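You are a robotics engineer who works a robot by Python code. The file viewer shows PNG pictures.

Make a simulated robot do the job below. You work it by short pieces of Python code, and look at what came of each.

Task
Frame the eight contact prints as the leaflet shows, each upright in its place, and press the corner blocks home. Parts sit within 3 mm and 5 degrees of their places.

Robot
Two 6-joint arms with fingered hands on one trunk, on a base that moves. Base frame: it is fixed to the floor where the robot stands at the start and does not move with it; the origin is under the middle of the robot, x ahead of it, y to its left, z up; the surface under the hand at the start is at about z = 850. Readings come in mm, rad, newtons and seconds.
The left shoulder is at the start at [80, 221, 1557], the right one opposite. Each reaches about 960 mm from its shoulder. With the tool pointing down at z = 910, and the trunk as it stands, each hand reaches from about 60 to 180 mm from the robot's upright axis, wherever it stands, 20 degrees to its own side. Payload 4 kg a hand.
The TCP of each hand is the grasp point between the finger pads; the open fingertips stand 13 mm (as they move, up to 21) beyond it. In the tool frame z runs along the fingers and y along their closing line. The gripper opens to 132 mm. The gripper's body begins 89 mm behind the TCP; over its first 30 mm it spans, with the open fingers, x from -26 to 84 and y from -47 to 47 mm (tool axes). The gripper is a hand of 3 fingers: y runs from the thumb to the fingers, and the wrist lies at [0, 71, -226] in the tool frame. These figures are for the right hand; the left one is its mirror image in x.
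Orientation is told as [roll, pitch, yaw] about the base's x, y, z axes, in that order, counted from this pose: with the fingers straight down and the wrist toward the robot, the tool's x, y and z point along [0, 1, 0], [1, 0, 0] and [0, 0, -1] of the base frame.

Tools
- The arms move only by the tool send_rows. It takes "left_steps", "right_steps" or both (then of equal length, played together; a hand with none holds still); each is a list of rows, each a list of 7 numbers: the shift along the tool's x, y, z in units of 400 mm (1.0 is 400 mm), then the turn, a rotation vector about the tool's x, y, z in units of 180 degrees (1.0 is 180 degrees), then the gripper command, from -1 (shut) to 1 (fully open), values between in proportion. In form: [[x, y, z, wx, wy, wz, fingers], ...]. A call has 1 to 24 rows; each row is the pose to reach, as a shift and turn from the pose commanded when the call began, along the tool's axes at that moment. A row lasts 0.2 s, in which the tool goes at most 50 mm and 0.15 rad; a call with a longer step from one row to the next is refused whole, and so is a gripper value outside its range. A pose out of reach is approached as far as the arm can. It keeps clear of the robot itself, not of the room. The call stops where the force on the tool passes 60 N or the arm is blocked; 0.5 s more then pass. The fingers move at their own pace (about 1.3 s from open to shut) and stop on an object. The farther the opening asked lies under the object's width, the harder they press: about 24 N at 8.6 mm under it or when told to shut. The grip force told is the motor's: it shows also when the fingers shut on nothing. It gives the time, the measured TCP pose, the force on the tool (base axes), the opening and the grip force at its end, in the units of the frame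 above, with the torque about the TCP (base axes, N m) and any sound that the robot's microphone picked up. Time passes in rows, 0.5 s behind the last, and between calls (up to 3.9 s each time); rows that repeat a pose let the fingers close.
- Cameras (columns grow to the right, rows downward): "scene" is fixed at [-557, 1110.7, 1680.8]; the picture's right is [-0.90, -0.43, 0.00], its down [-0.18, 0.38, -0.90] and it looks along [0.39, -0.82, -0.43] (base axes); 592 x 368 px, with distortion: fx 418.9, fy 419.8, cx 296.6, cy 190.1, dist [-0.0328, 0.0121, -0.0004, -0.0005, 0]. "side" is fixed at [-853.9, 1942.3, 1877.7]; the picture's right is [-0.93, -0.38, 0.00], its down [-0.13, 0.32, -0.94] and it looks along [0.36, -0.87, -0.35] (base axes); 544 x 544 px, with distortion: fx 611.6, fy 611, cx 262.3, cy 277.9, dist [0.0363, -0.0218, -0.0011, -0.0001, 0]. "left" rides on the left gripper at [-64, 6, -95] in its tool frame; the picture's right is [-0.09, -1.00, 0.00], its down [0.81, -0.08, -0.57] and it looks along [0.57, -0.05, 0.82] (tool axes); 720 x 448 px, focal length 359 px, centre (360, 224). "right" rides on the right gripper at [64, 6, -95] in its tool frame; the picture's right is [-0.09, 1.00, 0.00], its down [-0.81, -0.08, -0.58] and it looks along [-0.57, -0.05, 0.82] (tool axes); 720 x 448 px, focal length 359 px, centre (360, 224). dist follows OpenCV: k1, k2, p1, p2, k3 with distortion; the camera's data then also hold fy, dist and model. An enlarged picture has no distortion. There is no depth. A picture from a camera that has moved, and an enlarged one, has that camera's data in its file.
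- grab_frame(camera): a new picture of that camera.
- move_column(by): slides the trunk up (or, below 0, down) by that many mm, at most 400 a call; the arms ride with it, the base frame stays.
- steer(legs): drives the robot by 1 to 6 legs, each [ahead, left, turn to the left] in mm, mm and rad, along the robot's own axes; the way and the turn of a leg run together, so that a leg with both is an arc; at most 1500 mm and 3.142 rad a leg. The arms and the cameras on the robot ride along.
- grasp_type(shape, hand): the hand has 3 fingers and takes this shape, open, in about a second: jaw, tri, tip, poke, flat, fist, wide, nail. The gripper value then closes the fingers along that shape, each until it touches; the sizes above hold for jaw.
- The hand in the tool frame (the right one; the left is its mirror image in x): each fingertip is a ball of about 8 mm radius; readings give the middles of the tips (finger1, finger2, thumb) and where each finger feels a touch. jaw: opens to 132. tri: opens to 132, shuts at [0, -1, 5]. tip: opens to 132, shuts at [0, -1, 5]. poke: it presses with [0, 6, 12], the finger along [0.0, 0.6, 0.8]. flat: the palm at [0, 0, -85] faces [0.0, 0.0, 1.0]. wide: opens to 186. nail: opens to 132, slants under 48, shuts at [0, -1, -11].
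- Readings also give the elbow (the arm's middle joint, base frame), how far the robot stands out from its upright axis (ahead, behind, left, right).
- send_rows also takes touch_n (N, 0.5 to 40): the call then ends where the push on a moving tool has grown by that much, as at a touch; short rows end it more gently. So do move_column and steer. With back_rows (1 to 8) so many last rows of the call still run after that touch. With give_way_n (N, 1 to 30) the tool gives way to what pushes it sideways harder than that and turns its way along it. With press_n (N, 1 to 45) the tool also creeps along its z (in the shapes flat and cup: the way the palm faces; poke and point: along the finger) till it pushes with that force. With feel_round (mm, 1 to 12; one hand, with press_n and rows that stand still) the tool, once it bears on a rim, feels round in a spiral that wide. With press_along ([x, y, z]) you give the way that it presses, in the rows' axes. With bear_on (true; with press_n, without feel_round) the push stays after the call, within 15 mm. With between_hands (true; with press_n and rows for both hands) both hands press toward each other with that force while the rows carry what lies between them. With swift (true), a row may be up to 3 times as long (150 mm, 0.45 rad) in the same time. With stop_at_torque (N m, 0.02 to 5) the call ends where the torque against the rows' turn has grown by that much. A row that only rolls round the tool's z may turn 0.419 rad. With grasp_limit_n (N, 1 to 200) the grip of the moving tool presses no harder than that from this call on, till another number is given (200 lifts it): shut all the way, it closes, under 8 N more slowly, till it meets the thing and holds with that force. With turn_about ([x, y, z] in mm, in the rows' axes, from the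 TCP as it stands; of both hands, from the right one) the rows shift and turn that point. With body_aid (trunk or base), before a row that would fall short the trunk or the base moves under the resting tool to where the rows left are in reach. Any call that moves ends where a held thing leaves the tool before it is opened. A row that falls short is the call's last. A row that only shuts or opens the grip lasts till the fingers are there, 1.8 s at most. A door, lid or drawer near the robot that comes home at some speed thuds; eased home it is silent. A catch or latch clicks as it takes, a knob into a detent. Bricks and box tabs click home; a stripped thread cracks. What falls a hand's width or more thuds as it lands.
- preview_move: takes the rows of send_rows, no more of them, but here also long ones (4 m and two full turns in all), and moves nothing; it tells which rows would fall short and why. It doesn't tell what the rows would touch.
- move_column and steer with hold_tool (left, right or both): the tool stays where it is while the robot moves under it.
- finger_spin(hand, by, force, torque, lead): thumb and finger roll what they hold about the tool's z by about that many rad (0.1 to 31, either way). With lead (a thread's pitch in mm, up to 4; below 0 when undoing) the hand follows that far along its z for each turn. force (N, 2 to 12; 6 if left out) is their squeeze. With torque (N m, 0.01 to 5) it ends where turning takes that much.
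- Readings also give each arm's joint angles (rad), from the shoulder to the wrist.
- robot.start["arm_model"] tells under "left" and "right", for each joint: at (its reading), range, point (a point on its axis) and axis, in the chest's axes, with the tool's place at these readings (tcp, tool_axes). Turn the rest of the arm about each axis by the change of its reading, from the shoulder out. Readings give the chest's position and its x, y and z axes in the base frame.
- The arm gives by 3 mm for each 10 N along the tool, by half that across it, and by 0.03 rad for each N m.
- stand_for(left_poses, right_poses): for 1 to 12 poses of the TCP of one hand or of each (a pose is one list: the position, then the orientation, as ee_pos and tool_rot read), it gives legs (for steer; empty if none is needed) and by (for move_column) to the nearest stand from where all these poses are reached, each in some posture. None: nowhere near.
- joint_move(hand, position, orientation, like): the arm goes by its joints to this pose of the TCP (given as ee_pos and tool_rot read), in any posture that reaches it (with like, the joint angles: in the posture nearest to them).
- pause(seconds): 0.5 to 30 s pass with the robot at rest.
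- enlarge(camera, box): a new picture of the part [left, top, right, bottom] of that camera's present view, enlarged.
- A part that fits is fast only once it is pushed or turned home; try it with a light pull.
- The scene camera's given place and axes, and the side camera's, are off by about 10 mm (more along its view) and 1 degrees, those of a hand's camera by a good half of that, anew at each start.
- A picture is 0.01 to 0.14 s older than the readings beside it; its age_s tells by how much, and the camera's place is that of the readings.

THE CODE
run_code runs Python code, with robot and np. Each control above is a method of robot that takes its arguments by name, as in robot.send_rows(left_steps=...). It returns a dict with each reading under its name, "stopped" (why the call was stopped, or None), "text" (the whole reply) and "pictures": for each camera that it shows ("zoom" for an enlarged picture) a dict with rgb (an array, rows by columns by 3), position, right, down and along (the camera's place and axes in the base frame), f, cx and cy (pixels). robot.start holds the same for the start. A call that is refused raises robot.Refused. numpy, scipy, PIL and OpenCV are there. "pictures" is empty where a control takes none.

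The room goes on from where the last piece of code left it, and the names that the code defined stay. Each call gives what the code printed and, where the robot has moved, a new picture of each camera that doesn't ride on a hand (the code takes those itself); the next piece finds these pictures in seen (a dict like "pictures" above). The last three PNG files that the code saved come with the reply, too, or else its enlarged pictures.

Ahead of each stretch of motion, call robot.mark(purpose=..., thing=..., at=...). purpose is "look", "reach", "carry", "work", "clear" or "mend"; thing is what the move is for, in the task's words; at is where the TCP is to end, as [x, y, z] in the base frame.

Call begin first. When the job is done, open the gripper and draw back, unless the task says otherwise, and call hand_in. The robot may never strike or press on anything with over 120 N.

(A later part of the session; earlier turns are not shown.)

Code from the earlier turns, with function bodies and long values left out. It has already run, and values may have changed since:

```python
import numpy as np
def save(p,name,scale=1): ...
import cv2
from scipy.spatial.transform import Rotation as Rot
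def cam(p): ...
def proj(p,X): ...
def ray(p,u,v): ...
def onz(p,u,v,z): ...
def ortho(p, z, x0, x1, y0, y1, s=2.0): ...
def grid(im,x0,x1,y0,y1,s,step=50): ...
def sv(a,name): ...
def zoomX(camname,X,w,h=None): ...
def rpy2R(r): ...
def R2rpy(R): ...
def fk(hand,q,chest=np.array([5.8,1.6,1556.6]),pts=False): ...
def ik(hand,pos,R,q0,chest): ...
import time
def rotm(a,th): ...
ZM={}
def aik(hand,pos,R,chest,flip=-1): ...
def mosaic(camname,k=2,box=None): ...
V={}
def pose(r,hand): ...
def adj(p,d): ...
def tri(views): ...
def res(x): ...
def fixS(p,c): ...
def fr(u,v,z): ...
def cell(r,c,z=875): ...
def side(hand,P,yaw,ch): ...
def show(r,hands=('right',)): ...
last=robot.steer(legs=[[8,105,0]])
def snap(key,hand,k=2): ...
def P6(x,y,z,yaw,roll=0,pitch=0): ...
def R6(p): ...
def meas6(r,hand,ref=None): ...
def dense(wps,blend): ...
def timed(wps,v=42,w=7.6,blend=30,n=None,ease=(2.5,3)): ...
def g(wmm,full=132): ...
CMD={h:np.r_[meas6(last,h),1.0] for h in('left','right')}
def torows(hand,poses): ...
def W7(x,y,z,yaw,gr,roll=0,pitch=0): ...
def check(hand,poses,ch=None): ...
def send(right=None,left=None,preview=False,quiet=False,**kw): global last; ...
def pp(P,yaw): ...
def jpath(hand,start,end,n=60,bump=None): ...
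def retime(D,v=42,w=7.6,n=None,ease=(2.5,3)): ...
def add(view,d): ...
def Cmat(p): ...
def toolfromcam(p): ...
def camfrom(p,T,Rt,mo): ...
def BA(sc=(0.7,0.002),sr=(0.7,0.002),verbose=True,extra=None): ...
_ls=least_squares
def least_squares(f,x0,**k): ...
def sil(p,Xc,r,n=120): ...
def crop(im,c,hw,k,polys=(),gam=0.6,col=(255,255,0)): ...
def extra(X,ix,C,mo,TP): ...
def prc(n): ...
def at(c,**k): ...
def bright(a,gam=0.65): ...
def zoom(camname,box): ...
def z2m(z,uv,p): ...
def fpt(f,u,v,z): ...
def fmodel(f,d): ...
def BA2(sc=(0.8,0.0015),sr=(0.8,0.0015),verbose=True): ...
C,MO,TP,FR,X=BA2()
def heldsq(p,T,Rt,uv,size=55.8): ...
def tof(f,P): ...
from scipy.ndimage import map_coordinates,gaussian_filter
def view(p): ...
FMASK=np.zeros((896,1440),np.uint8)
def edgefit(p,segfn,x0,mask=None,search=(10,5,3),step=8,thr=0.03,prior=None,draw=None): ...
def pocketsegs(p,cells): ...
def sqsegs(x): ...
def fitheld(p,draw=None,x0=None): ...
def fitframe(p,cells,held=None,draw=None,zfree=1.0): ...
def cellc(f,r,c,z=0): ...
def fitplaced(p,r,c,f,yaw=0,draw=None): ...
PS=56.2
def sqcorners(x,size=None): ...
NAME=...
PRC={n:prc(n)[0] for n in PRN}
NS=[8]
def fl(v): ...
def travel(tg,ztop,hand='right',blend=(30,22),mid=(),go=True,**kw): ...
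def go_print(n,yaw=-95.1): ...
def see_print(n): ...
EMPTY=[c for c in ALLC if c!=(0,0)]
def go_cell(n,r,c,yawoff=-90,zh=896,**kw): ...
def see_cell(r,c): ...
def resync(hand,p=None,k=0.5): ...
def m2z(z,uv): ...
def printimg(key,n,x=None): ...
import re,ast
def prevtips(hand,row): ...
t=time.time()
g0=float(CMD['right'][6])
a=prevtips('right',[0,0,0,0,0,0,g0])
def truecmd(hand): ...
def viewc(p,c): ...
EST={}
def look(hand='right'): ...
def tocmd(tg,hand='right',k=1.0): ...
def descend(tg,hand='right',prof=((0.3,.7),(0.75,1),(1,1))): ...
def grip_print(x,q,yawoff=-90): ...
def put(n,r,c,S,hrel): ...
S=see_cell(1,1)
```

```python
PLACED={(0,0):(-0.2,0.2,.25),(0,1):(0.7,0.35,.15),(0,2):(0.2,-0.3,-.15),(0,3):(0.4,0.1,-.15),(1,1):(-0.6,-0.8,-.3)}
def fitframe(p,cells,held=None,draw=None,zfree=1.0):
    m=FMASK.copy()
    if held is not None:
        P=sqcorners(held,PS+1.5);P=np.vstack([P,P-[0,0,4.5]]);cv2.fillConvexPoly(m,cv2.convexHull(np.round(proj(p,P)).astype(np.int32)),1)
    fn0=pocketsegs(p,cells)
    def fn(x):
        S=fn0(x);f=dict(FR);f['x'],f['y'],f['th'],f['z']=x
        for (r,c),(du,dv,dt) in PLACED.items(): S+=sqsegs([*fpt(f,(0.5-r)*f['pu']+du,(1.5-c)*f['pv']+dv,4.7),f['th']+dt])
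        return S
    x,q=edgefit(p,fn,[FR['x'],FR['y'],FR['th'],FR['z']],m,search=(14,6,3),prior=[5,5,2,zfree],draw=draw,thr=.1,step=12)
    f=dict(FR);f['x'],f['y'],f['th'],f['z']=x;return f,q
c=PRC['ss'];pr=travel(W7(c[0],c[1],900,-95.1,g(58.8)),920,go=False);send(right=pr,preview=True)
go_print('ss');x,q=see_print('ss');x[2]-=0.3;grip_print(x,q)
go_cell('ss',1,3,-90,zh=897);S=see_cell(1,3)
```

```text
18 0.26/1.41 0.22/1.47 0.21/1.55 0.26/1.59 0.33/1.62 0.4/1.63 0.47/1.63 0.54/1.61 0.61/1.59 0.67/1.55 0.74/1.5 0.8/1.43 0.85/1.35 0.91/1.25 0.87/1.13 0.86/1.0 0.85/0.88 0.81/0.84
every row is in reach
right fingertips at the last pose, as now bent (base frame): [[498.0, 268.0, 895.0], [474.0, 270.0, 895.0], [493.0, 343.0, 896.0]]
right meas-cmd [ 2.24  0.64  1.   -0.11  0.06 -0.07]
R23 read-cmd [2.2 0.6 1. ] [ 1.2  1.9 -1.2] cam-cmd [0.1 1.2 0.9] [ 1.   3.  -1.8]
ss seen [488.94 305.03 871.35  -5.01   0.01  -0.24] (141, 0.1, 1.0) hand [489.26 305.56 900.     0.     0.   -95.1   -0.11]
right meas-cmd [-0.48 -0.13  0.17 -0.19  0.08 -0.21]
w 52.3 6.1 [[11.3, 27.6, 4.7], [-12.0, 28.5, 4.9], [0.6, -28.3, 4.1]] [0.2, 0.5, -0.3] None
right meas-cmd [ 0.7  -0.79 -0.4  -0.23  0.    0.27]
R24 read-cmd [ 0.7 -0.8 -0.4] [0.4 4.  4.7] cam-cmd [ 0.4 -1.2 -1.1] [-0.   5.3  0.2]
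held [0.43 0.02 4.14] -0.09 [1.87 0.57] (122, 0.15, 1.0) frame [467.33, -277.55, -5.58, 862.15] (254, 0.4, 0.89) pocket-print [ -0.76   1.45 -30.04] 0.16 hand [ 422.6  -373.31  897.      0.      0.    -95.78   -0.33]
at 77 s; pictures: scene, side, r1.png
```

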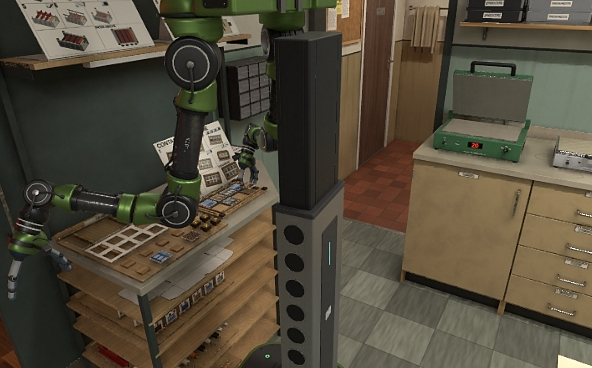

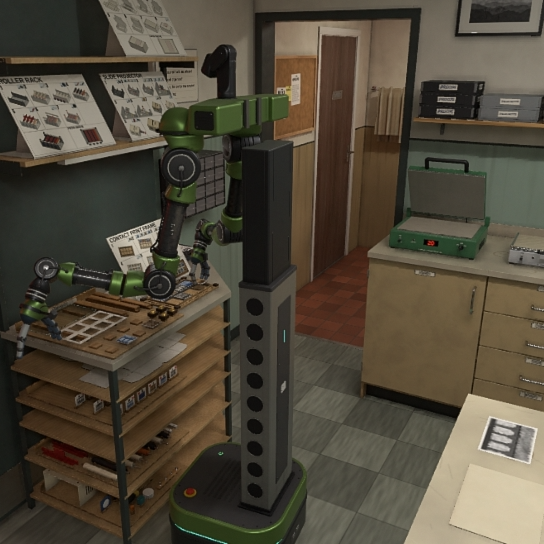

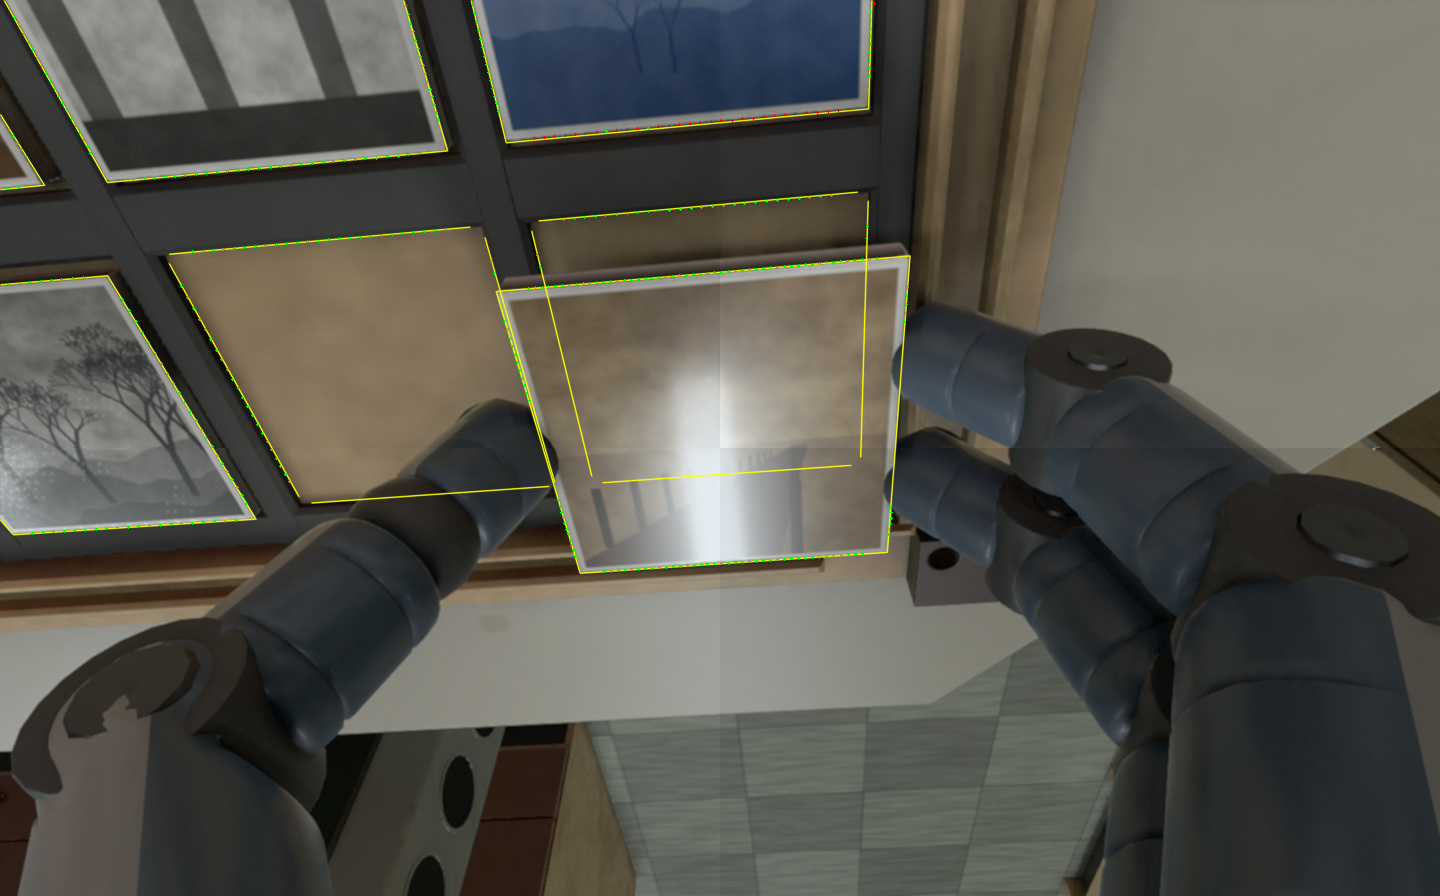

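```python
def put(n,r,c,S,hrel):
    assert S['q'][2]>.85 and S['q2'][2]>.75 and np.linalg.norm(S['d'][:2])<7 and abs(S['dth'])<2.5
    c0=CMD['right'].copy();tg=at(c0,x=c0[0]+S['d'][0],y=c0[1]+S['d'][1],yaw=c0[5]+S['dth'],z=c0[2]+S['f']['z']+hrel-EST['right'][2],roll=0,pitch=0)
    send(right=descend(tg),quiet=True);S=see_cell(r,c);print('height',round(EST['right'][2]-S['f']['z'],1),last['right_contact_force'])
    c0=CMD['right'].copy();pr=[]
    if np.abs(S['d'][:2]).max()>1.1 or abs(S['dth'])>1.:
        assert np.linalg.norm(S['d'][:2])<4
        c0=at(c0,x=c0[0]+S['d'][0],y=c0[1]+S['d'][1],yaw=c0[5]+S['dth']);pr=[c0,c0]
    r_=send(right=pr+[at(c0,g=g(59))],quiet=True);print(r_['stopped'],r_['right_contact_force'],r_['right_gripper_width'])
    robot.mark(purpose='clear',thing=NAME[n],at=[float(c0[0]),float(c0[1]),920.])
    if (r,c) in EMPTY:EMPTY.remove((r,c))
    p=look();im=bright(p['rgb'],.8)
    f,q=fitframe(p,EMPTY,None,im,zfree=.7);o=fitplaced(p,r,c,f,0,im);PLACED[(r,c)]=(o[0][0],o[0][1],o[1])
    print('after',[round(float(f[k]),2) for k in('x','y','th','z')],q,o);sv(im,'r2.png')
put('ss',1,3,S,24.0)
c=PRC['ba']
pr=travel(W7(c[0],c[1],900,-5.0,g(60)),918,mid=[W7(430,-60,918,-92,g(60)),W7(418,130,918,-50,g(60))],go=False);send(right=pr,preview=True)
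```

```text
right meas-cmd [ 1.07 -0.44 -1.11 -0.23  0.    0.11]
R25 read-cmd [ 1.1 -0.4 -1.1] [0.4 4.  1.9] cam-cmd [ 0.4 -0.1 -1.2] [ 0.3  5.1 -0.8]
held [ 0.47 -0.02  3.46] 0.19 [-3.17 -0.34] (123, 0.18, 0.99) frame [467.7, -277.51, -5.54, 861.44] (245, 0.51, 0.91) pocket-print [  0.26  -0.67 -20.88] -0.14 hand [ 421.83 -371.86  886.81    0.      0.    -95.62   -0.33]
height 24.3 [0.1, 0.4, -0.7]
right meas-cmd [ 1.17 -0.54 -1.01 -0.29 -0.11 -0.12]
None [0.8, -0.2, 0.1] 58.0
R26 read-cmd [ 1.2 -0.5 -1. ] [-1.5  5.2 -2.1] cam-cmd [ 0.4 -0.1 -1. ] [-0.   4.7 -1. ]
after [467.82, -277.59, -5.59, 861.5] (225, 0.49, 1.0) (array([0.48, 0.47, 5.64]), np.float64(-0.47), array([ 0.33, -1.  ]), (133, 0.13, 0.98))
23 0.13/1.19 0.09/1.27 0.07/1.37 0.1/1.46 0.14/1.53 0.18/1.59 0.24/1.63 0.3/1.66 0.37/1.67 0.4/1.67 0.4/1.65 0.38/1.61 0.36/1.57 0.34/1.52 0.31/1.46 0.27/1.39 0.23/1.33 0.2/1.26 0.16/1.19 0.13/1.11 0.12/1.03 0.14/0.95 0.16/0.91
every row is in reach
right fingertips at the last pose, as now bent (base frame): [[445.0, 243.0, 894.0], [443.0, 219.0, 895.0], [369.0, 238.0, 896.0]]
at 79 s; pictures: scene, side, r1.png, r2.png
```

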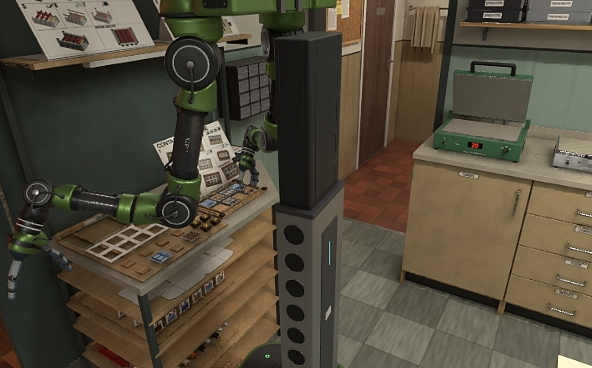

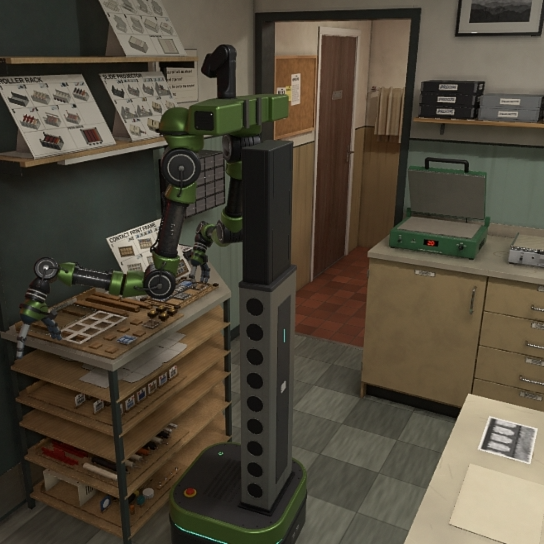

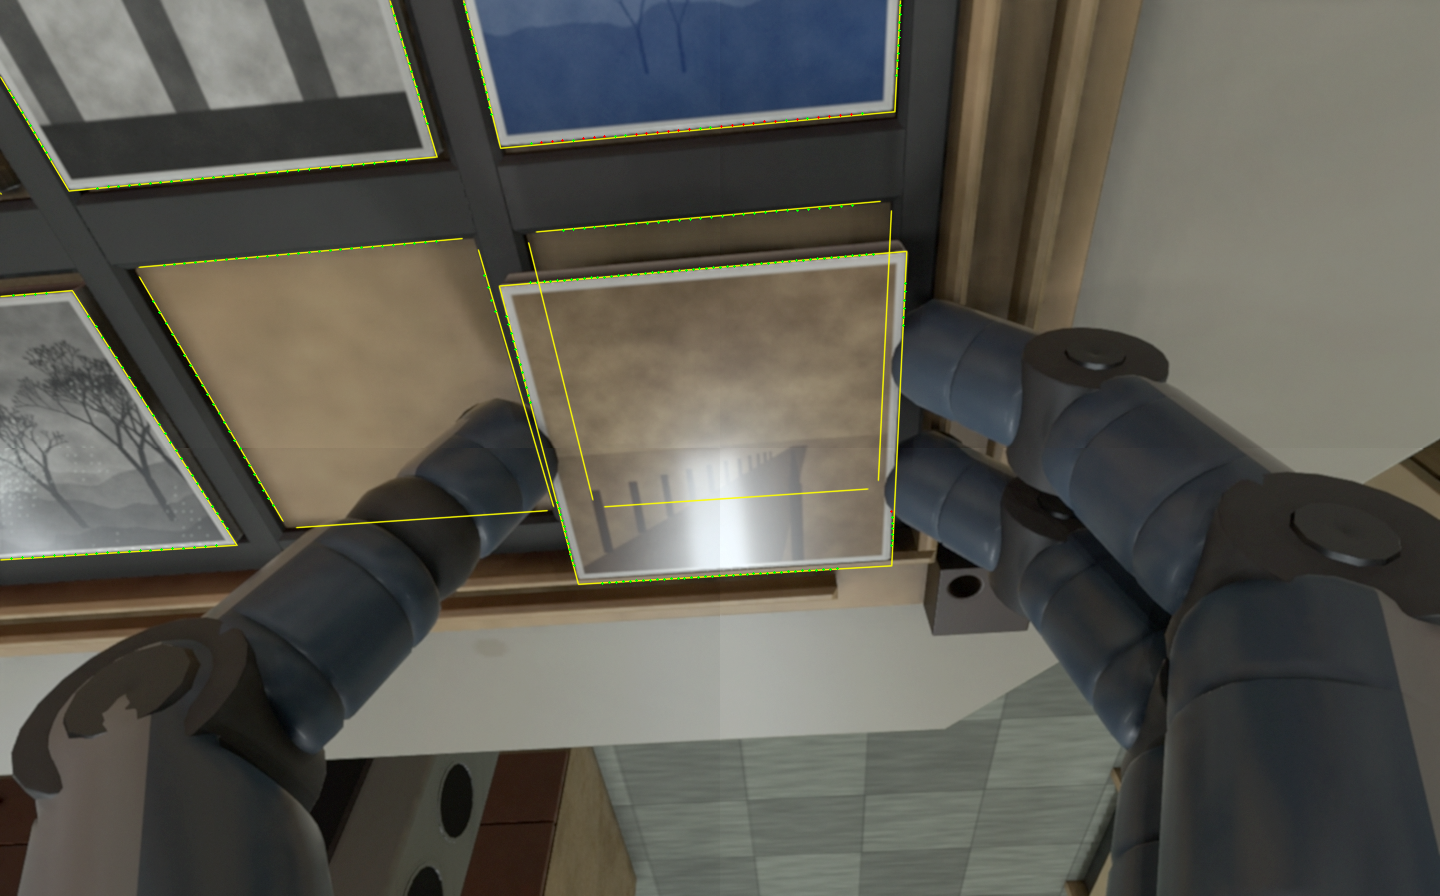

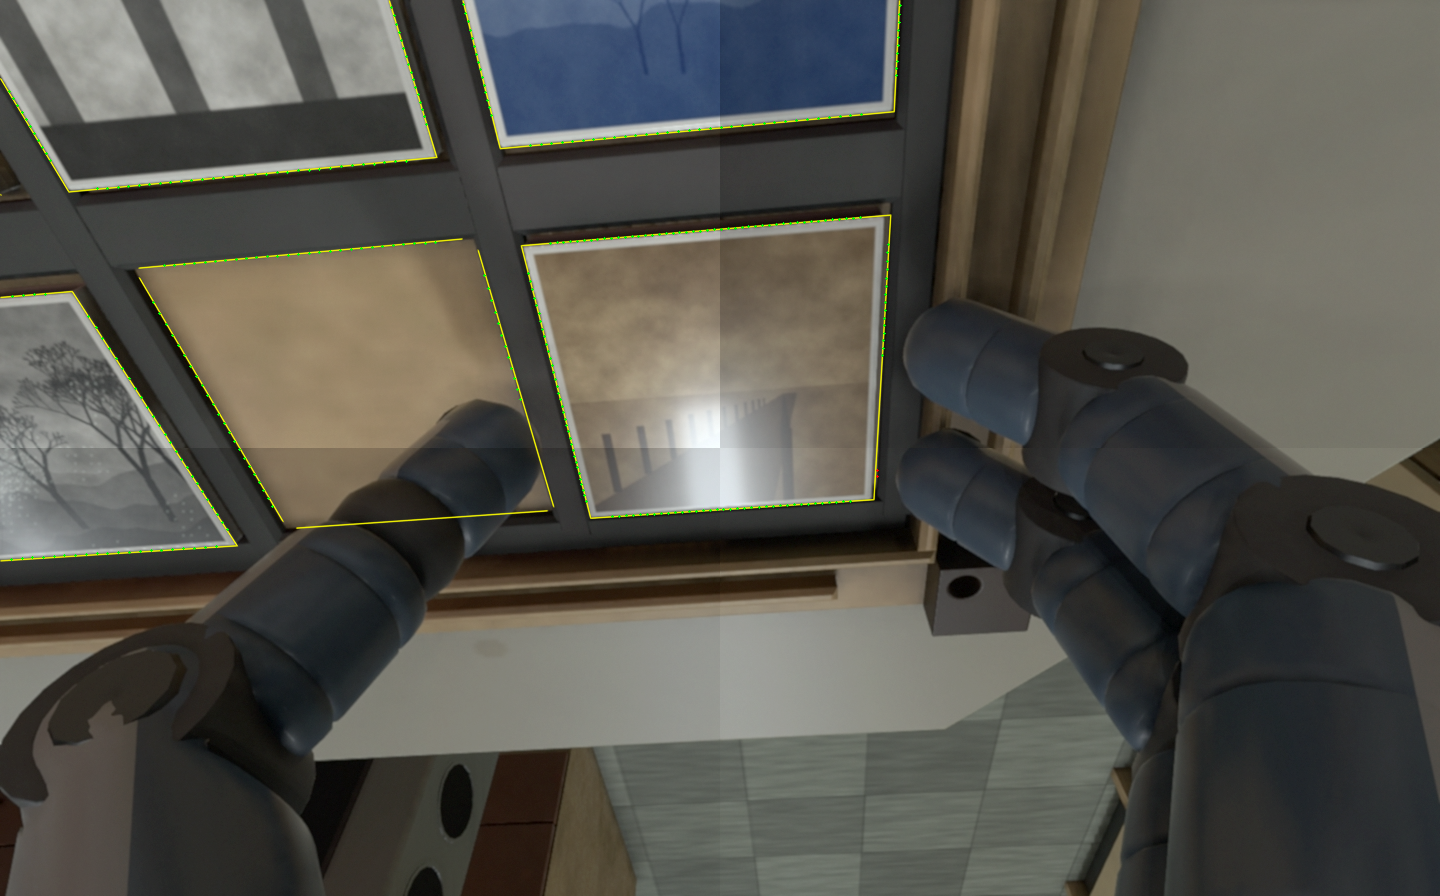

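```python
p=look();f,q=fitframe(p,EMPTY,None,None,zfree=.7);o=fitplaced(p,1,3,f,0);print(o);PLACED[(1,3)]=(o[0][0],o[0][1],o[1])
a=zoom('right',[245,90,365,164.67]);b=zoom('right',[350,85,470,159.67]);c=zoom('right',[260,205,380,279.67]);d=zoom('right',[360,205,480,279.67])
sv(np.vstack([np.hstack([bright(a['rgb']),bright(b['rgb'])]),np.hstack([bright(c['rgb']),bright(d['rgb'])])]),'z1.png')
```

```text
R27 read-cmd [ 1.2 -0.5 -1. ] [-1.5  5.2 -2.1] cam-cmd [ 0.4 -0.1 -1. ] [-0.   4.7 -1. ]
(array([0.65, 0.41, 5.54]), np.float64(-0.34), array([ 0.33, -1.  ]), (133, 0.13, 0.98))
at 79 s; pictures: z1.png
```

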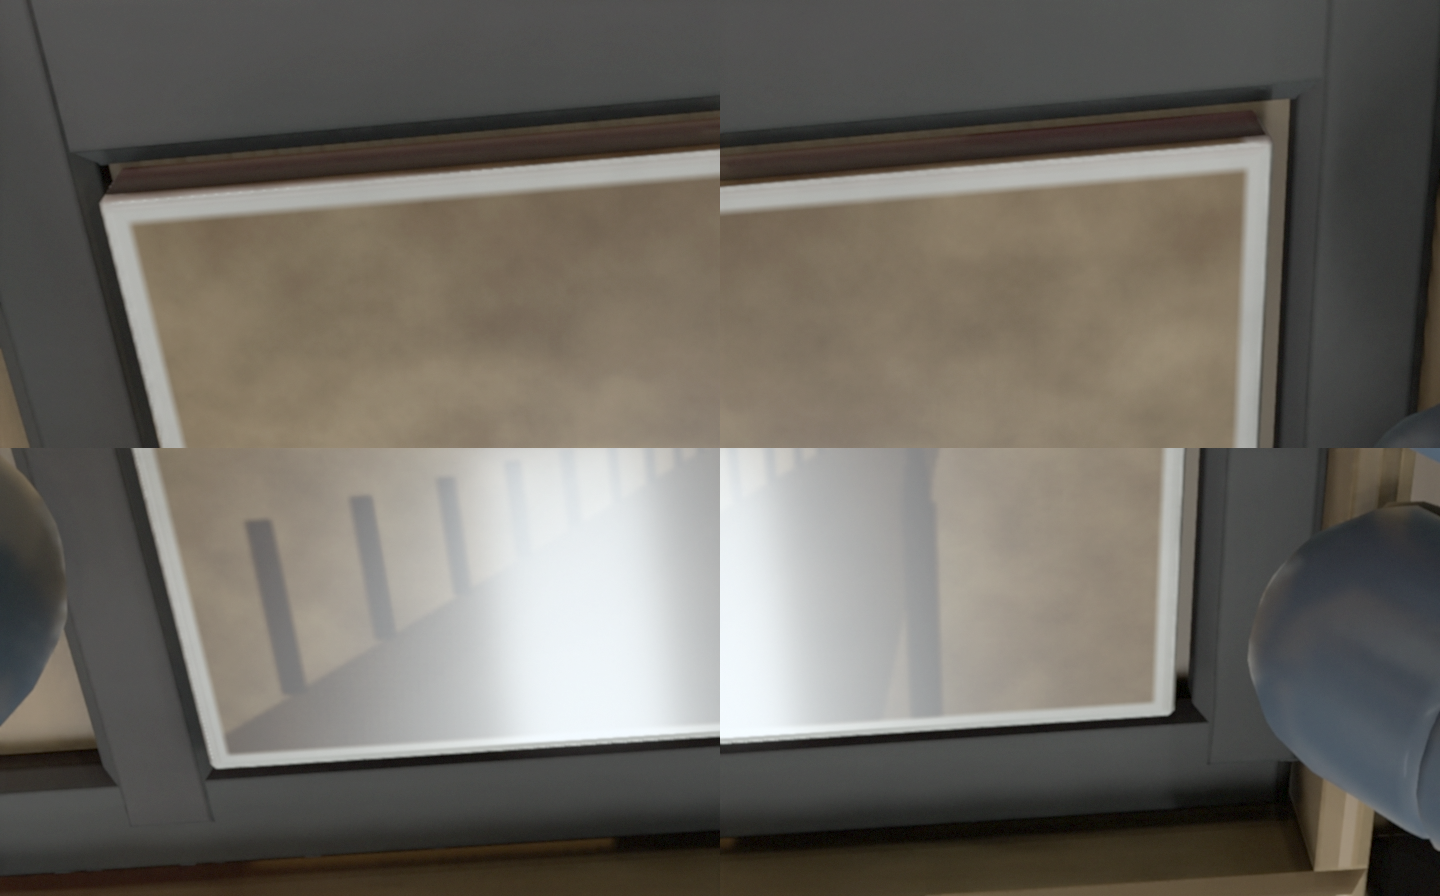

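```python
PLACED[(1,3)]=(0.0,0.7,-0.2)
c=PRC['ba'];robot.mark(purpose='reach',thing=NAME['ba'],at=[float(c[0]),float(c[1]),875.5])
travel(W7(c[0],c[1],900,-5.0,g(61)),918,mid=[W7(430,-60,918,-92,g(61)),W7(418,130,918,-50,g(61))],quiet=True)
x,q=see_print('ba');x[2]-=0.8;grip_print(x,q,0)
# carry: plan through the wrist's tight zone in joint space
def smooth(D,k=9):
    E=np.vstack([np.repeat(D[:1],k,0),D,np.repeat(D[-1:],k,0)]);w=np.hanning(2*k+1);w/=w.sum()
    return np.vstack([D[:1],np.stack([np.convolve(E[:,j],w,'valid') for j in range(D.shape[1])],1),D[-1:]])
def lowest(hand,poses,pts):
    return np.array([min((p[:3]+R6(p)@np.array(q,float))[2] for q in pts) for p in poses])
BOX=[(sx*30,sy*45,14) for sx in(-1,1) for sy in(-1,1)]
def cross(tg,z0,z1,bump,hand='right'):
    c0=CMD[hand].copy();a=at(c0,z=z0);b=at(tg,z=z1)
    D=np.vstack([np.linspace(c0,a,14)[:-1],jpath(hand,a,b,70,bump),np.linspace(b,tg,10)[1:]])
    return retime(smooth(D,5),w=8.2,ease=(3,2.5))
P=cellc(FR,1,2);tg=W7(P[0],P[1],897,FR['th']+90,CMD['right'][6])
pr=cross(tg,905,912,[0,0.10,0,0,0,0,0]);print(np.round(pr,1));print(len(pr),check('right',pr),np.round(lowest('right',pr,BOX)));send(right=pr[:24],preview=True)
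```

```text
right meas-cmd [0.52 1.6  1.7  0.17 0.23 0.02]
R28 read-cmd [0.5 1.6 1.7] [3.3 3.7 0.3] cam-cmd [-0.   1.5  0.4] [ 2.   7.6 -2.7]
ba seen [406.8  231.66 871.31  -4.87  -2.29  -0.22] (139, 0.19, 0.99) hand [406.78 234.3  900.     0.     0.    -5.    -0.08]
right meas-cmd [ 0.13 -0.39  1.05 -0.16 -0.16 -0.26]
w 52.3 5.8 [[12.5, 27.6, 4.7], [-10.7, 27.8, 4.1], [-0.5, -28.3, 3.7]] [-0.5, 0.9, 0.1] None
[[ 407.1  230.8  881.2   -0.1   -0.2   -4.8   -0.3]
 [ 408.8  230.4  900.7    0.1   -0.4   -4.7   -0.3]
 [ 439.6  222.6  908.6    3.3   -4.2   -2.5   -0.3]
 [ 476.9  209.5  913.9    6.4   -9.3    0.5   -0.3]
 [ 512.   191.8  920.     8.6  -14.5    3.9   -0.3]
 [ 544.2  169.3  926.5    9.5  -19.8    7.8   -0.3]
 [ 572.5  142.   932.8    9.1  -24.7   12.7   -0.3]
 [ 595.8  110.3  938.5    7.2  -29.    18.6   -0.3]
 [ 613.1   74.7  942.7    3.9  -32.2   25.6   -0.3]
 [ 623.6   36.4  945.1   -0.4  -33.8   33.4   -0.3]
 [ 627.1   -3.3  945.4   -4.9  -33.7   41.4   -0.3]
 [ 624.   -42.9  943.8   -8.9  -32.    48.9   -0.3]
 [ 614.9  -81.6  940.6  -11.8  -29.1   55.5   -0.3]
 [ 600.9 -118.6  936.4  -13.4  -25.5   61.1   -0.3]
 [ 582.6 -153.6  931.7  -13.8  -21.4   65.7   -0.3]
 [ 560.7 -186.6  926.8  -13.2  -17.1   69.7   -0.3]
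 [ 535.8 -217.3  922.2  -11.6  -12.9   73.3   -0.3]
 [ 508.1 -245.7  918.2   -9.1   -8.8   76.5   -0.3]
 [ 478.2 -271.9  915.    -6.    -5.1   79.6   -0.3]
 [ 446.4 -295.8  912.4   -2.2   -1.7   82.6   -0.3]
 [ 429.3 -307.5  905.     0.     0.    84.2   -0.3]
 [ 429.3 -307.5  897.     0.     0.    84.2   -0.3]]
22 0.22/0.82 0.16/0.93 0.16/0.98 0.18/1.01 0.21/1.05 0.23/1.08 0.26/1.12 0.29/1.16 0.32/1.2 0.35/1.24 0.38/1.28 0.4/1.31 0.43/1.35 0.46/1.38 0.48/1.42 0.5/1.45 0.52/1.48 0.55/1.51 0.57/1.53 0.59/1.56 0.62/1.55 0.63/1.52 [867. 886. 890. 890. 891. 894. 897. 901. 905. 908. 907. 904. 901. 898. 896. 894. 893. 893. 894. 896. 891. 883.]
every row is in reach
right fingertips at the last pose, as now bent (base frame): [[421.0, -272.0, 892.0], [445.0, -275.0, 892.0], [426.0, -342.0, 893.0]]
at 87 s; pictures: scene, side, r1.png
```

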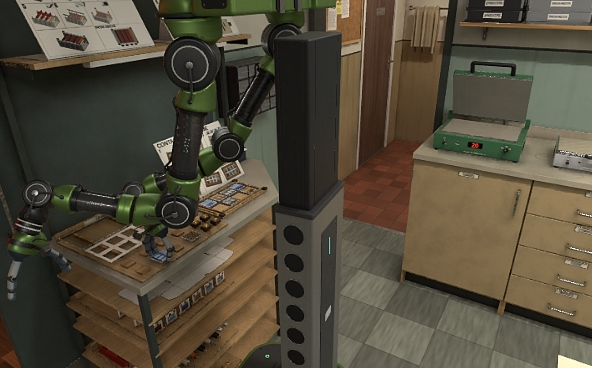

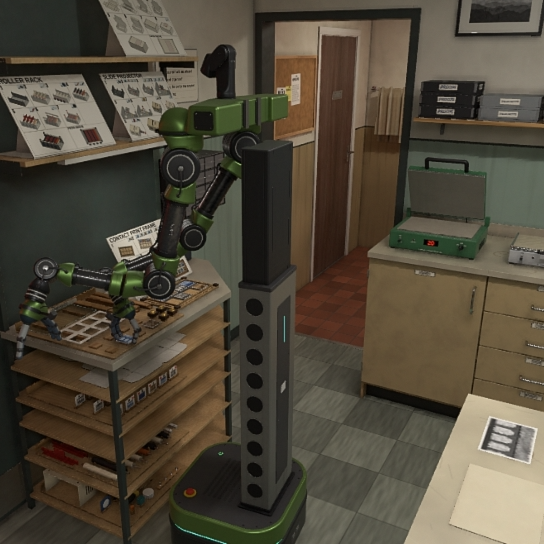

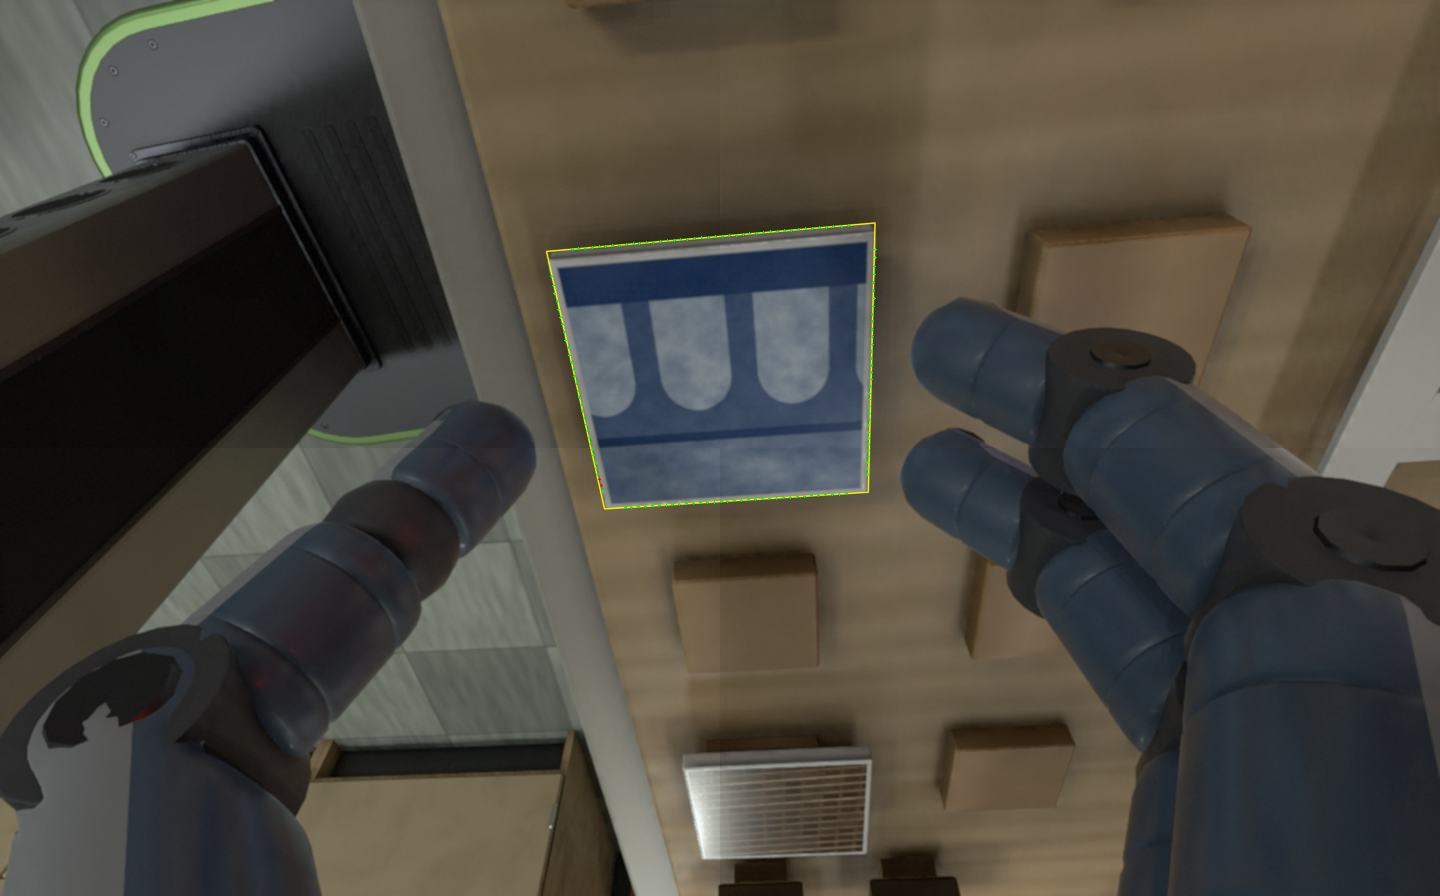

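```python
def leaned(hand,p,a,ch):
    sh=ch+ZM[hand]['P'][1];h=p[:2]-sh[:2];h/=np.linalg.norm(h)
    R=Rot.from_rotvec(np.radians(a)*np.array([h[1],-h[0],0])).as_matrix()@R6(p)
    e=np.degrees(R2rpy(R));e[2]+=360*np.round((p[5]-e[2])/360);return np.r_[p[:3],e,p[6]]
def autolean(hand,D,mg=0.1,lift=0.7,k=10):
    ch=np.array(last['chest position']);A=[]
    for p in D:
        for a in np.arange(0,50,1.):
            q=leaned(hand,p,a,ch);q[2]+=lift*a
            if aik(hand,q[:3],R6(q),ch)[1]>=mg:break
        A.append(a)
    from scipy.ndimage import maximum_filter1d
    A=np.array(A);B=maximum_filter1d(A,k+1);w=np.hanning(2*k+1);w/=w.sum();B=np.convolve(np.pad(B,k,'edge'),w,'valid')
    t=np.minimum(np.arange(len(D)),np.arange(len(D))[::-1]);B*=np.clip((t-3)/8,0,1)
    out=np.array([leaned(hand,p,a,ch) for p,a in zip(D,B)]);out[:,2]+=lift*B
    return out,B
def even(D,n=120):
    d=np.diff(D,axis=0);s=np.r_[0,np.cumsum(np.maximum(np.linalg.norm(d[:,:3],axis=1)/42,np.abs(d[:,5])/7.6)+1e-9)]
    return np.stack([np.interp(np.linspace(0,s[-1],n),s,D[:,j]) for j in range(7)],1)
c0=CMD['right'].copy();G=c0[6]
D=even(dense([c0,at(c0,z=915),W7(500,100,916,25,G),W7(480,-120,916,78,G),at(tg,z=916),tg],[25,80,80,15]))
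E,B=autolean('right',D,lift=.6);pr=retime(E,w=8.2,ease=(3,2.5))
print(np.round(B[::4]));print(np.round(pr,1));print(len(pr),check('right',pr),np.round(lowest('right',pr,BOX)));send(right=pr[:24],preview=True)
```

```text
[ 0.  1.  7. 16. 18. 20. 22. 23. 23. 23. 23. 23. 23. 22. 21. 20. 18. 16. 12.  8.  4.  1.  0.  0.  0.  0.  0.  0.  0.  0.]
[[ 407.1  230.8  881.3   -0.1   -0.2   -4.8   -0.3]
 [ 408.   229.5  901.5    1.1   -1.1   -4.5   -0.3]
 [ 415.9  218.3  918.4    5.5   -5.3   -2.3   -0.3]
 [ 425.3  205.1  924.1   10.1  -11.1    0.    -0.3]
 [ 445.3  177.   926.9   10.4  -16.3    5.9   -0.3]
 [ 465.8  146.2  928.7    7.8  -20.5   13.    -0.3]
 [ 480.8  114.5  929.5    3.6  -22.7   21.1   -0.3]
 [ 489.8   82.7  929.7   -1.3  -23.    29.6   -0.3]
 [ 493.5   51.2  929.8   -6.   -22.2   38.    -0.3]
 [ 492.7   20.   929.3  -10.   -19.9   46.    -0.3]
 [ 490.   -10.   928.   -12.2  -15.9   53.2   -0.3]
 [ 487.4  -38.4  925.9  -12.3  -11.1   59.5   -0.3]
 [ 484.6  -65.9  923.1   -9.9   -6.3   65.1   -0.3]
 [ 480.7  -94.7  919.6   -5.6   -2.4   70.1   -0.3]
 [ 474.4 -131.   916.5   -0.9   -0.2   75.4   -0.3]
 [ 465.8 -170.8  916.     0.     0.    79.2   -0.3]
 [ 455.6 -210.2  916.     0.     0.    81.    -0.3]
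 [ 444.9 -249.5  916.     0.     0.    82.3   -0.3]
 [ 434.3 -288.8  916.     0.     0.    83.6   -0.3]
 [ 429.4 -307.   905.1    0.     0.    84.2   -0.3]
 [ 429.3 -307.5  897.     0.     0.    84.2   -0.3]]
21 0.22/0.82 0.16/0.97 0.12/1.18 0.15/1.32 0.14/1.39 0.13/1.43 0.11/1.46 0.1/1.48 0.11/1.52 0.12/1.55 0.14/1.57 0.15/1.56 0.16/1.54 0.17/1.5 0.22/1.48 0.3/1.52 0.38/1.55 0.47/1.58 0.55/1.59 0.61/1.55 0.63/1.52 [867. 886. 897. 897. 896. 896. 898. 899. 897. 896. 896. 898. 899. 901. 902. 902. 902. 902. 902. 891. 883.]
every row is in reach
right fingertips at the last pose, as now bent (base frame): [[421.0, -272.0, 892.0], [445.0, -275.0, 892.0], [426.0, -342.0, 893.0]]
at 87 s; pictures: scene, side
```

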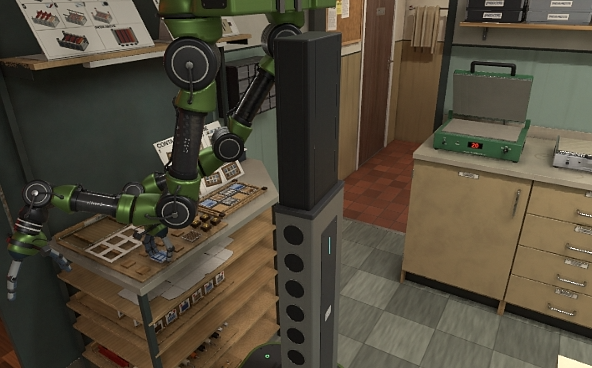

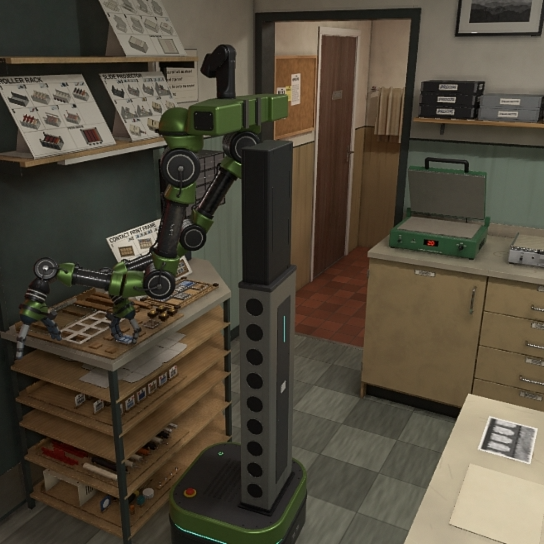

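```python
E,B=autolean('right',D,lift=.9);pr=retime(E,w=8.2,ease=(3,2.5));print(len(pr),check('right',pr),np.round(lowest('right',pr,BOX)))
robot.mark(purpose='carry',thing=NAME['ba'],at=[float(P[0]),float(P[1]),881])
send(right=pr)
S=see_cell(1,2)
```

```text
21 0.22/0.82 0.15/0.98 0.12/1.19 0.15/1.35 0.14/1.43 0.13/1.47 0.12/1.5 0.11/1.53 0.11/1.56 0.12/1.59 0.14/1.6 0.15/1.59 0.16/1.56 0.17/1.52 0.21/1.48 0.3/1.51 0.38/1.55 0.46/1.58 0.55/1.59 0.61/1.55 0.63/1.52 [867. 886. 900. 901. 902. 903. 905. 906. 904. 903. 903. 903. 903. 903. 902. 902. 902. 902. 902. 891. 883.]
right meas-cmd [-0.25 -1.55 -0.2   0.06 -0.11 -0.05]
t 92.4 stopped None chest [9.9, 102.0, 1555.8] base [4.5, 98.2, 0.002]
  right [429.0, -309.1, 896.8] [ 0.06 -0.11 84.17] F [-0.2, 0.3, 0.0] M [-0.01, 0.0, 0.0] w 51.8 gf 5.9
   tips [[12.0, 33.8, 5.2], [-12.3, 34.3, 5.0], [-0.6, -35.3, 4.0]] q [0.335, -0.026, 0.0, 1.538, -0.691, -1.375, -1.714]
  * right_touch [[11.9, 27.9, 4.7], [-11.6, 27.8, 4.9], [-0.2, -28.0, 4.1]]
  * right joints allow a turn about the tool's z of [1.222, -1.047]
R29 read-cmd [-0.3 -1.6 -0.2] [ 2.1  0.8 -0.9] cam-cmd [-0.2 -1.9 -0.2] [ 0.3  0.7 -2.5]
held [ 0.03 -0.05  2.83] -0.02 [-1.16 -0.12] (119, 0.26, 0.93) frame [467.85, -277.34, -5.67, 862.48] (272, 0.33, 1.0) pocket-print [  0.64   2.38 -31.49] 0.22 hand [ 429.25 -307.55  897.      0.      0.     84.22   -0.33]
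at 92 s; pictures: scene, side, r1.png
```

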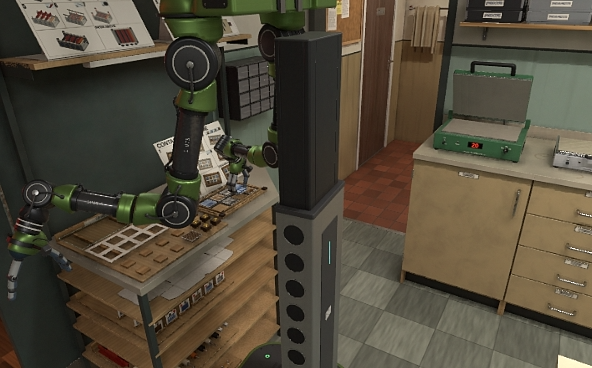

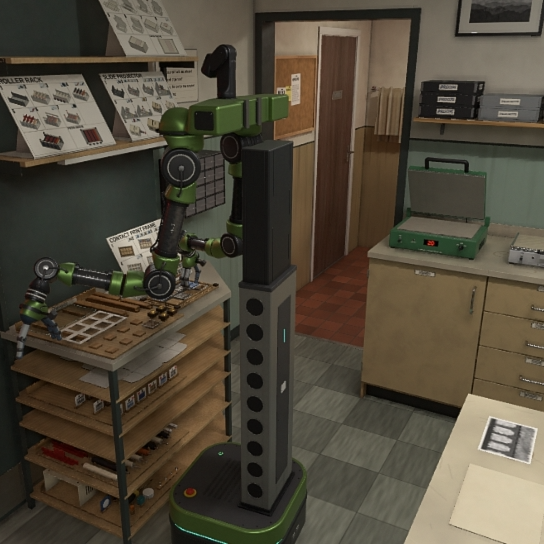

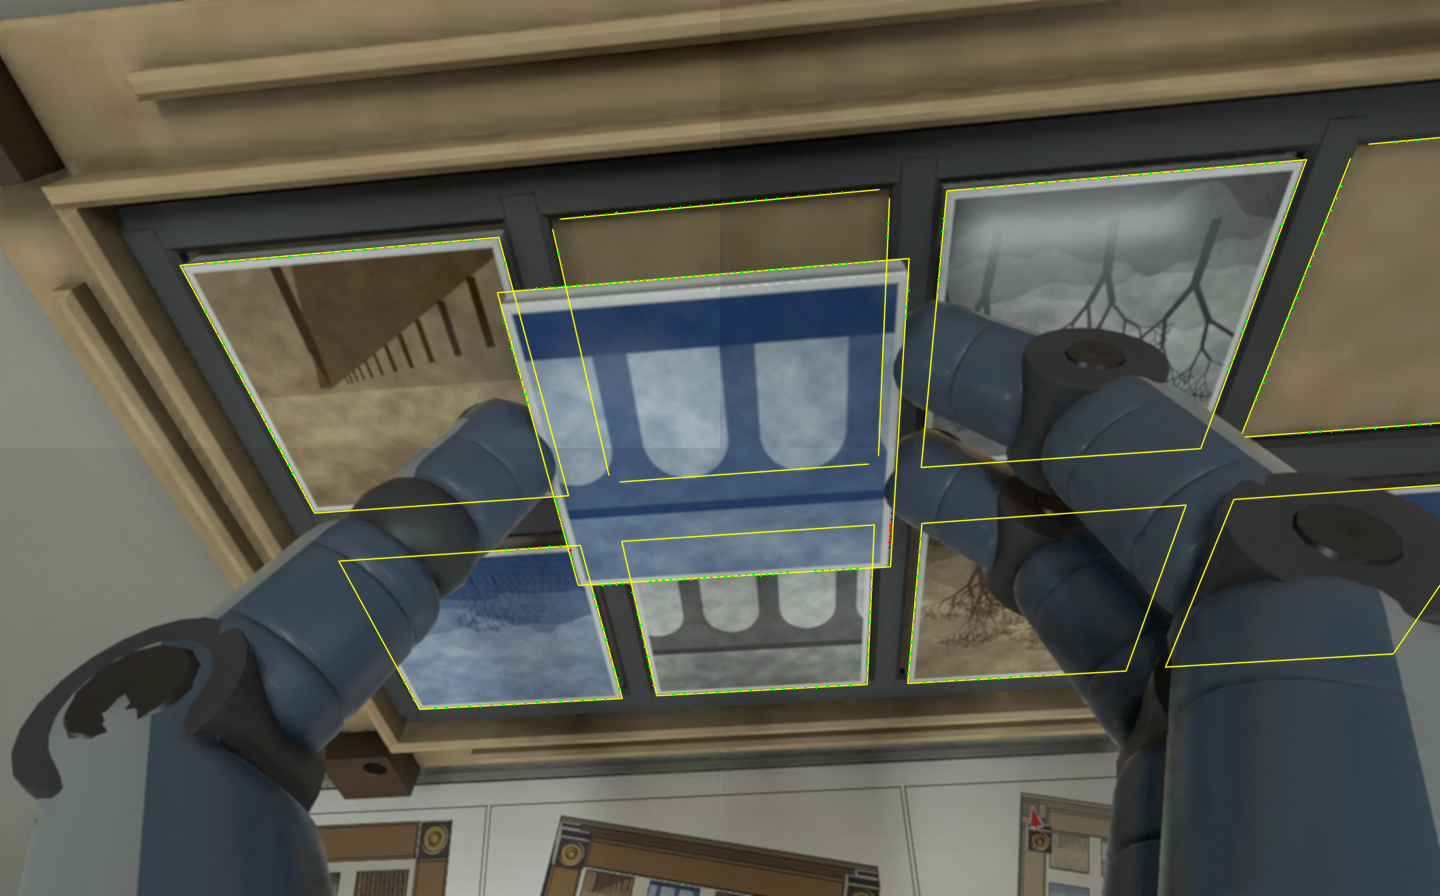

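```python
def bordersegs(x,inner,campos=None):
    P=sqcorners(x);I=sqcorners(x,inner);c=P.mean(0);S=[]
    for i in range(4):
        m=(P[i]+P[(i+1)%4])/2;n=m-c
        if campos is None or (campos-m)@n<0:S.append((P[i],P[(i+1)%4],c))
        S.append((I[i],I[(i+1)%4],c+2*n))
    return S
for key in('R5','R12'):
    p=view(V[key]);h,ht,dy,q=fitheld(p)
    print(key,edgefit(p,lambda y:bordersegs(h,y[0],p['position']),[52.4],FMASK,search=(4,2),thr=.06))
```

```text
R5 (array([53.31135422]), (182, 0.56, 0.98))
R12 (array([53.2255097]), (166, 0.29, 1.0))
at 92 s; pictures: none, as the robot has not moved
```

```python
def fitheld(p,draw=None,x0=None):
    T,Rt=p['Tt'],p['Rtt'];yaw=np.degrees(R2rpy(Rt))[2]
    c=T+Rt@np.array([0,-0.2,4.2] if x0 is None else x0)
    x,q=edgefit(p,lambda y:bordersegs(y,53.3,p['position']),[*c,yaw,0,0],FMASK,search=(16,7,3),prior=[5,5,3,5,3,3],draw=draw,thr=.05)
    return x,Rt.T@(x[:3]-T),x[3]-yaw,q
for key in('R5','R12','R21'):print(key,[np.round(a,2) for a in fitheld(view(V[key]))[1:]])
S=see_cell(1,2)
```

```text
Traceback (most recent call last):
  File "code51", line 7, in <module>
    for key in('R5','R12','R21'):print(key,[np.round(a,2) for a in fitheld(view(V[key]))[1:]])
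                                                                   ~~~~~~~^^^^^^^^^^^^^^
  File "code51", line 5, in fitheld
    x,q=edgefit(p,lambda y:bordersegs(y,53.3,p['position']),[*c,yaw,0,0],FMASK,search=(16,7,3),prior=[5,5,3,5,3,3],draw=draw,thr=.05)
        ~~~~~~~^^^^^^^^^^^^^^^^^^^^^^^^^^^^^^^^^^^^^^^^^^^^^^^^^^^^^^^^^^^^^^^^^^^^^^^^^^^^^^^^^^^^^^^^^^^^^^^^^^^^^^^^^^^^^^^^^^^^^^
  File "code31", line 42, in edgefit
    s=_ls(f,x,loss='soft_l1',f_scale=.7,x_scale='jac');x=s.x
  File "code31", line 39, in f
    S_=segfn(y);A=np.array([s[0] for s in S_])[I];B=np.array([s[1] for s in S_])[I]
                  ~~~~~~~~~~~~~~~~~~~~~~~~~~~~^^^
IndexError: index 6 is out of bounds for axis 0 with size 6
at 92 s; pictures: none, as the robot has not moved
```

```python
def bordersegs(x,inner,campos=None):
    P=sqcorners(x);I=sqcorners(x,inner);c=P.mean(0);S=[]
    far=int(np.argmax([((P[i]+P[(i+1)%4])/2-c)[:2]@(campos-c)[:2] for i in range(4)]))
    for i in range(4):
        n=(P[i]+P[(i+1)%4])/2-c
        if i!=far:S.append((P[i],P[(i+1)%4],c))
        S.append((I[i],I[(i+1)%4],c+2*n))
    return S
for key in('R5','R12','R21'):print(key,[np.round(a,2) for a in fitheld(view(V[key]))[1:]])
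S=see_cell(1,2)
```

```text
R5 [array([ 1.45, -0.36,  4.66]), np.float64(0.05), array([187.  ,   0.21,   0.99])]
R12 [array([ 0.11, -0.03,  4.29]), np.float64(-0.75), array([173.  ,   0.23,   0.99])]
R21 [array([-0.03,  0.08,  2.37]), np.float64(-0.01), array([184. ,   0.1,   1. ])]
R30 read-cmd [-0.3 -1.6 -0.2] [ 2.1  0.8 -0.9] cam-cmd [-0.2 -1.9 -0.2] [ 0.3  0.7 -2.5]
held [-1.68 -0.09  3.24] -0.21 [1.06 0.25] (186, 0.25, 1.0) frame [467.85, -277.34, -5.67, 862.48] (275, 0.33, 1.0) pocket-print [ -1.06   2.6  -31.08] 0.41 hand [ 429.25 -307.55  897.      0.      0.     84.22   -0.33]
at 92 s; pictures: r1.png
```

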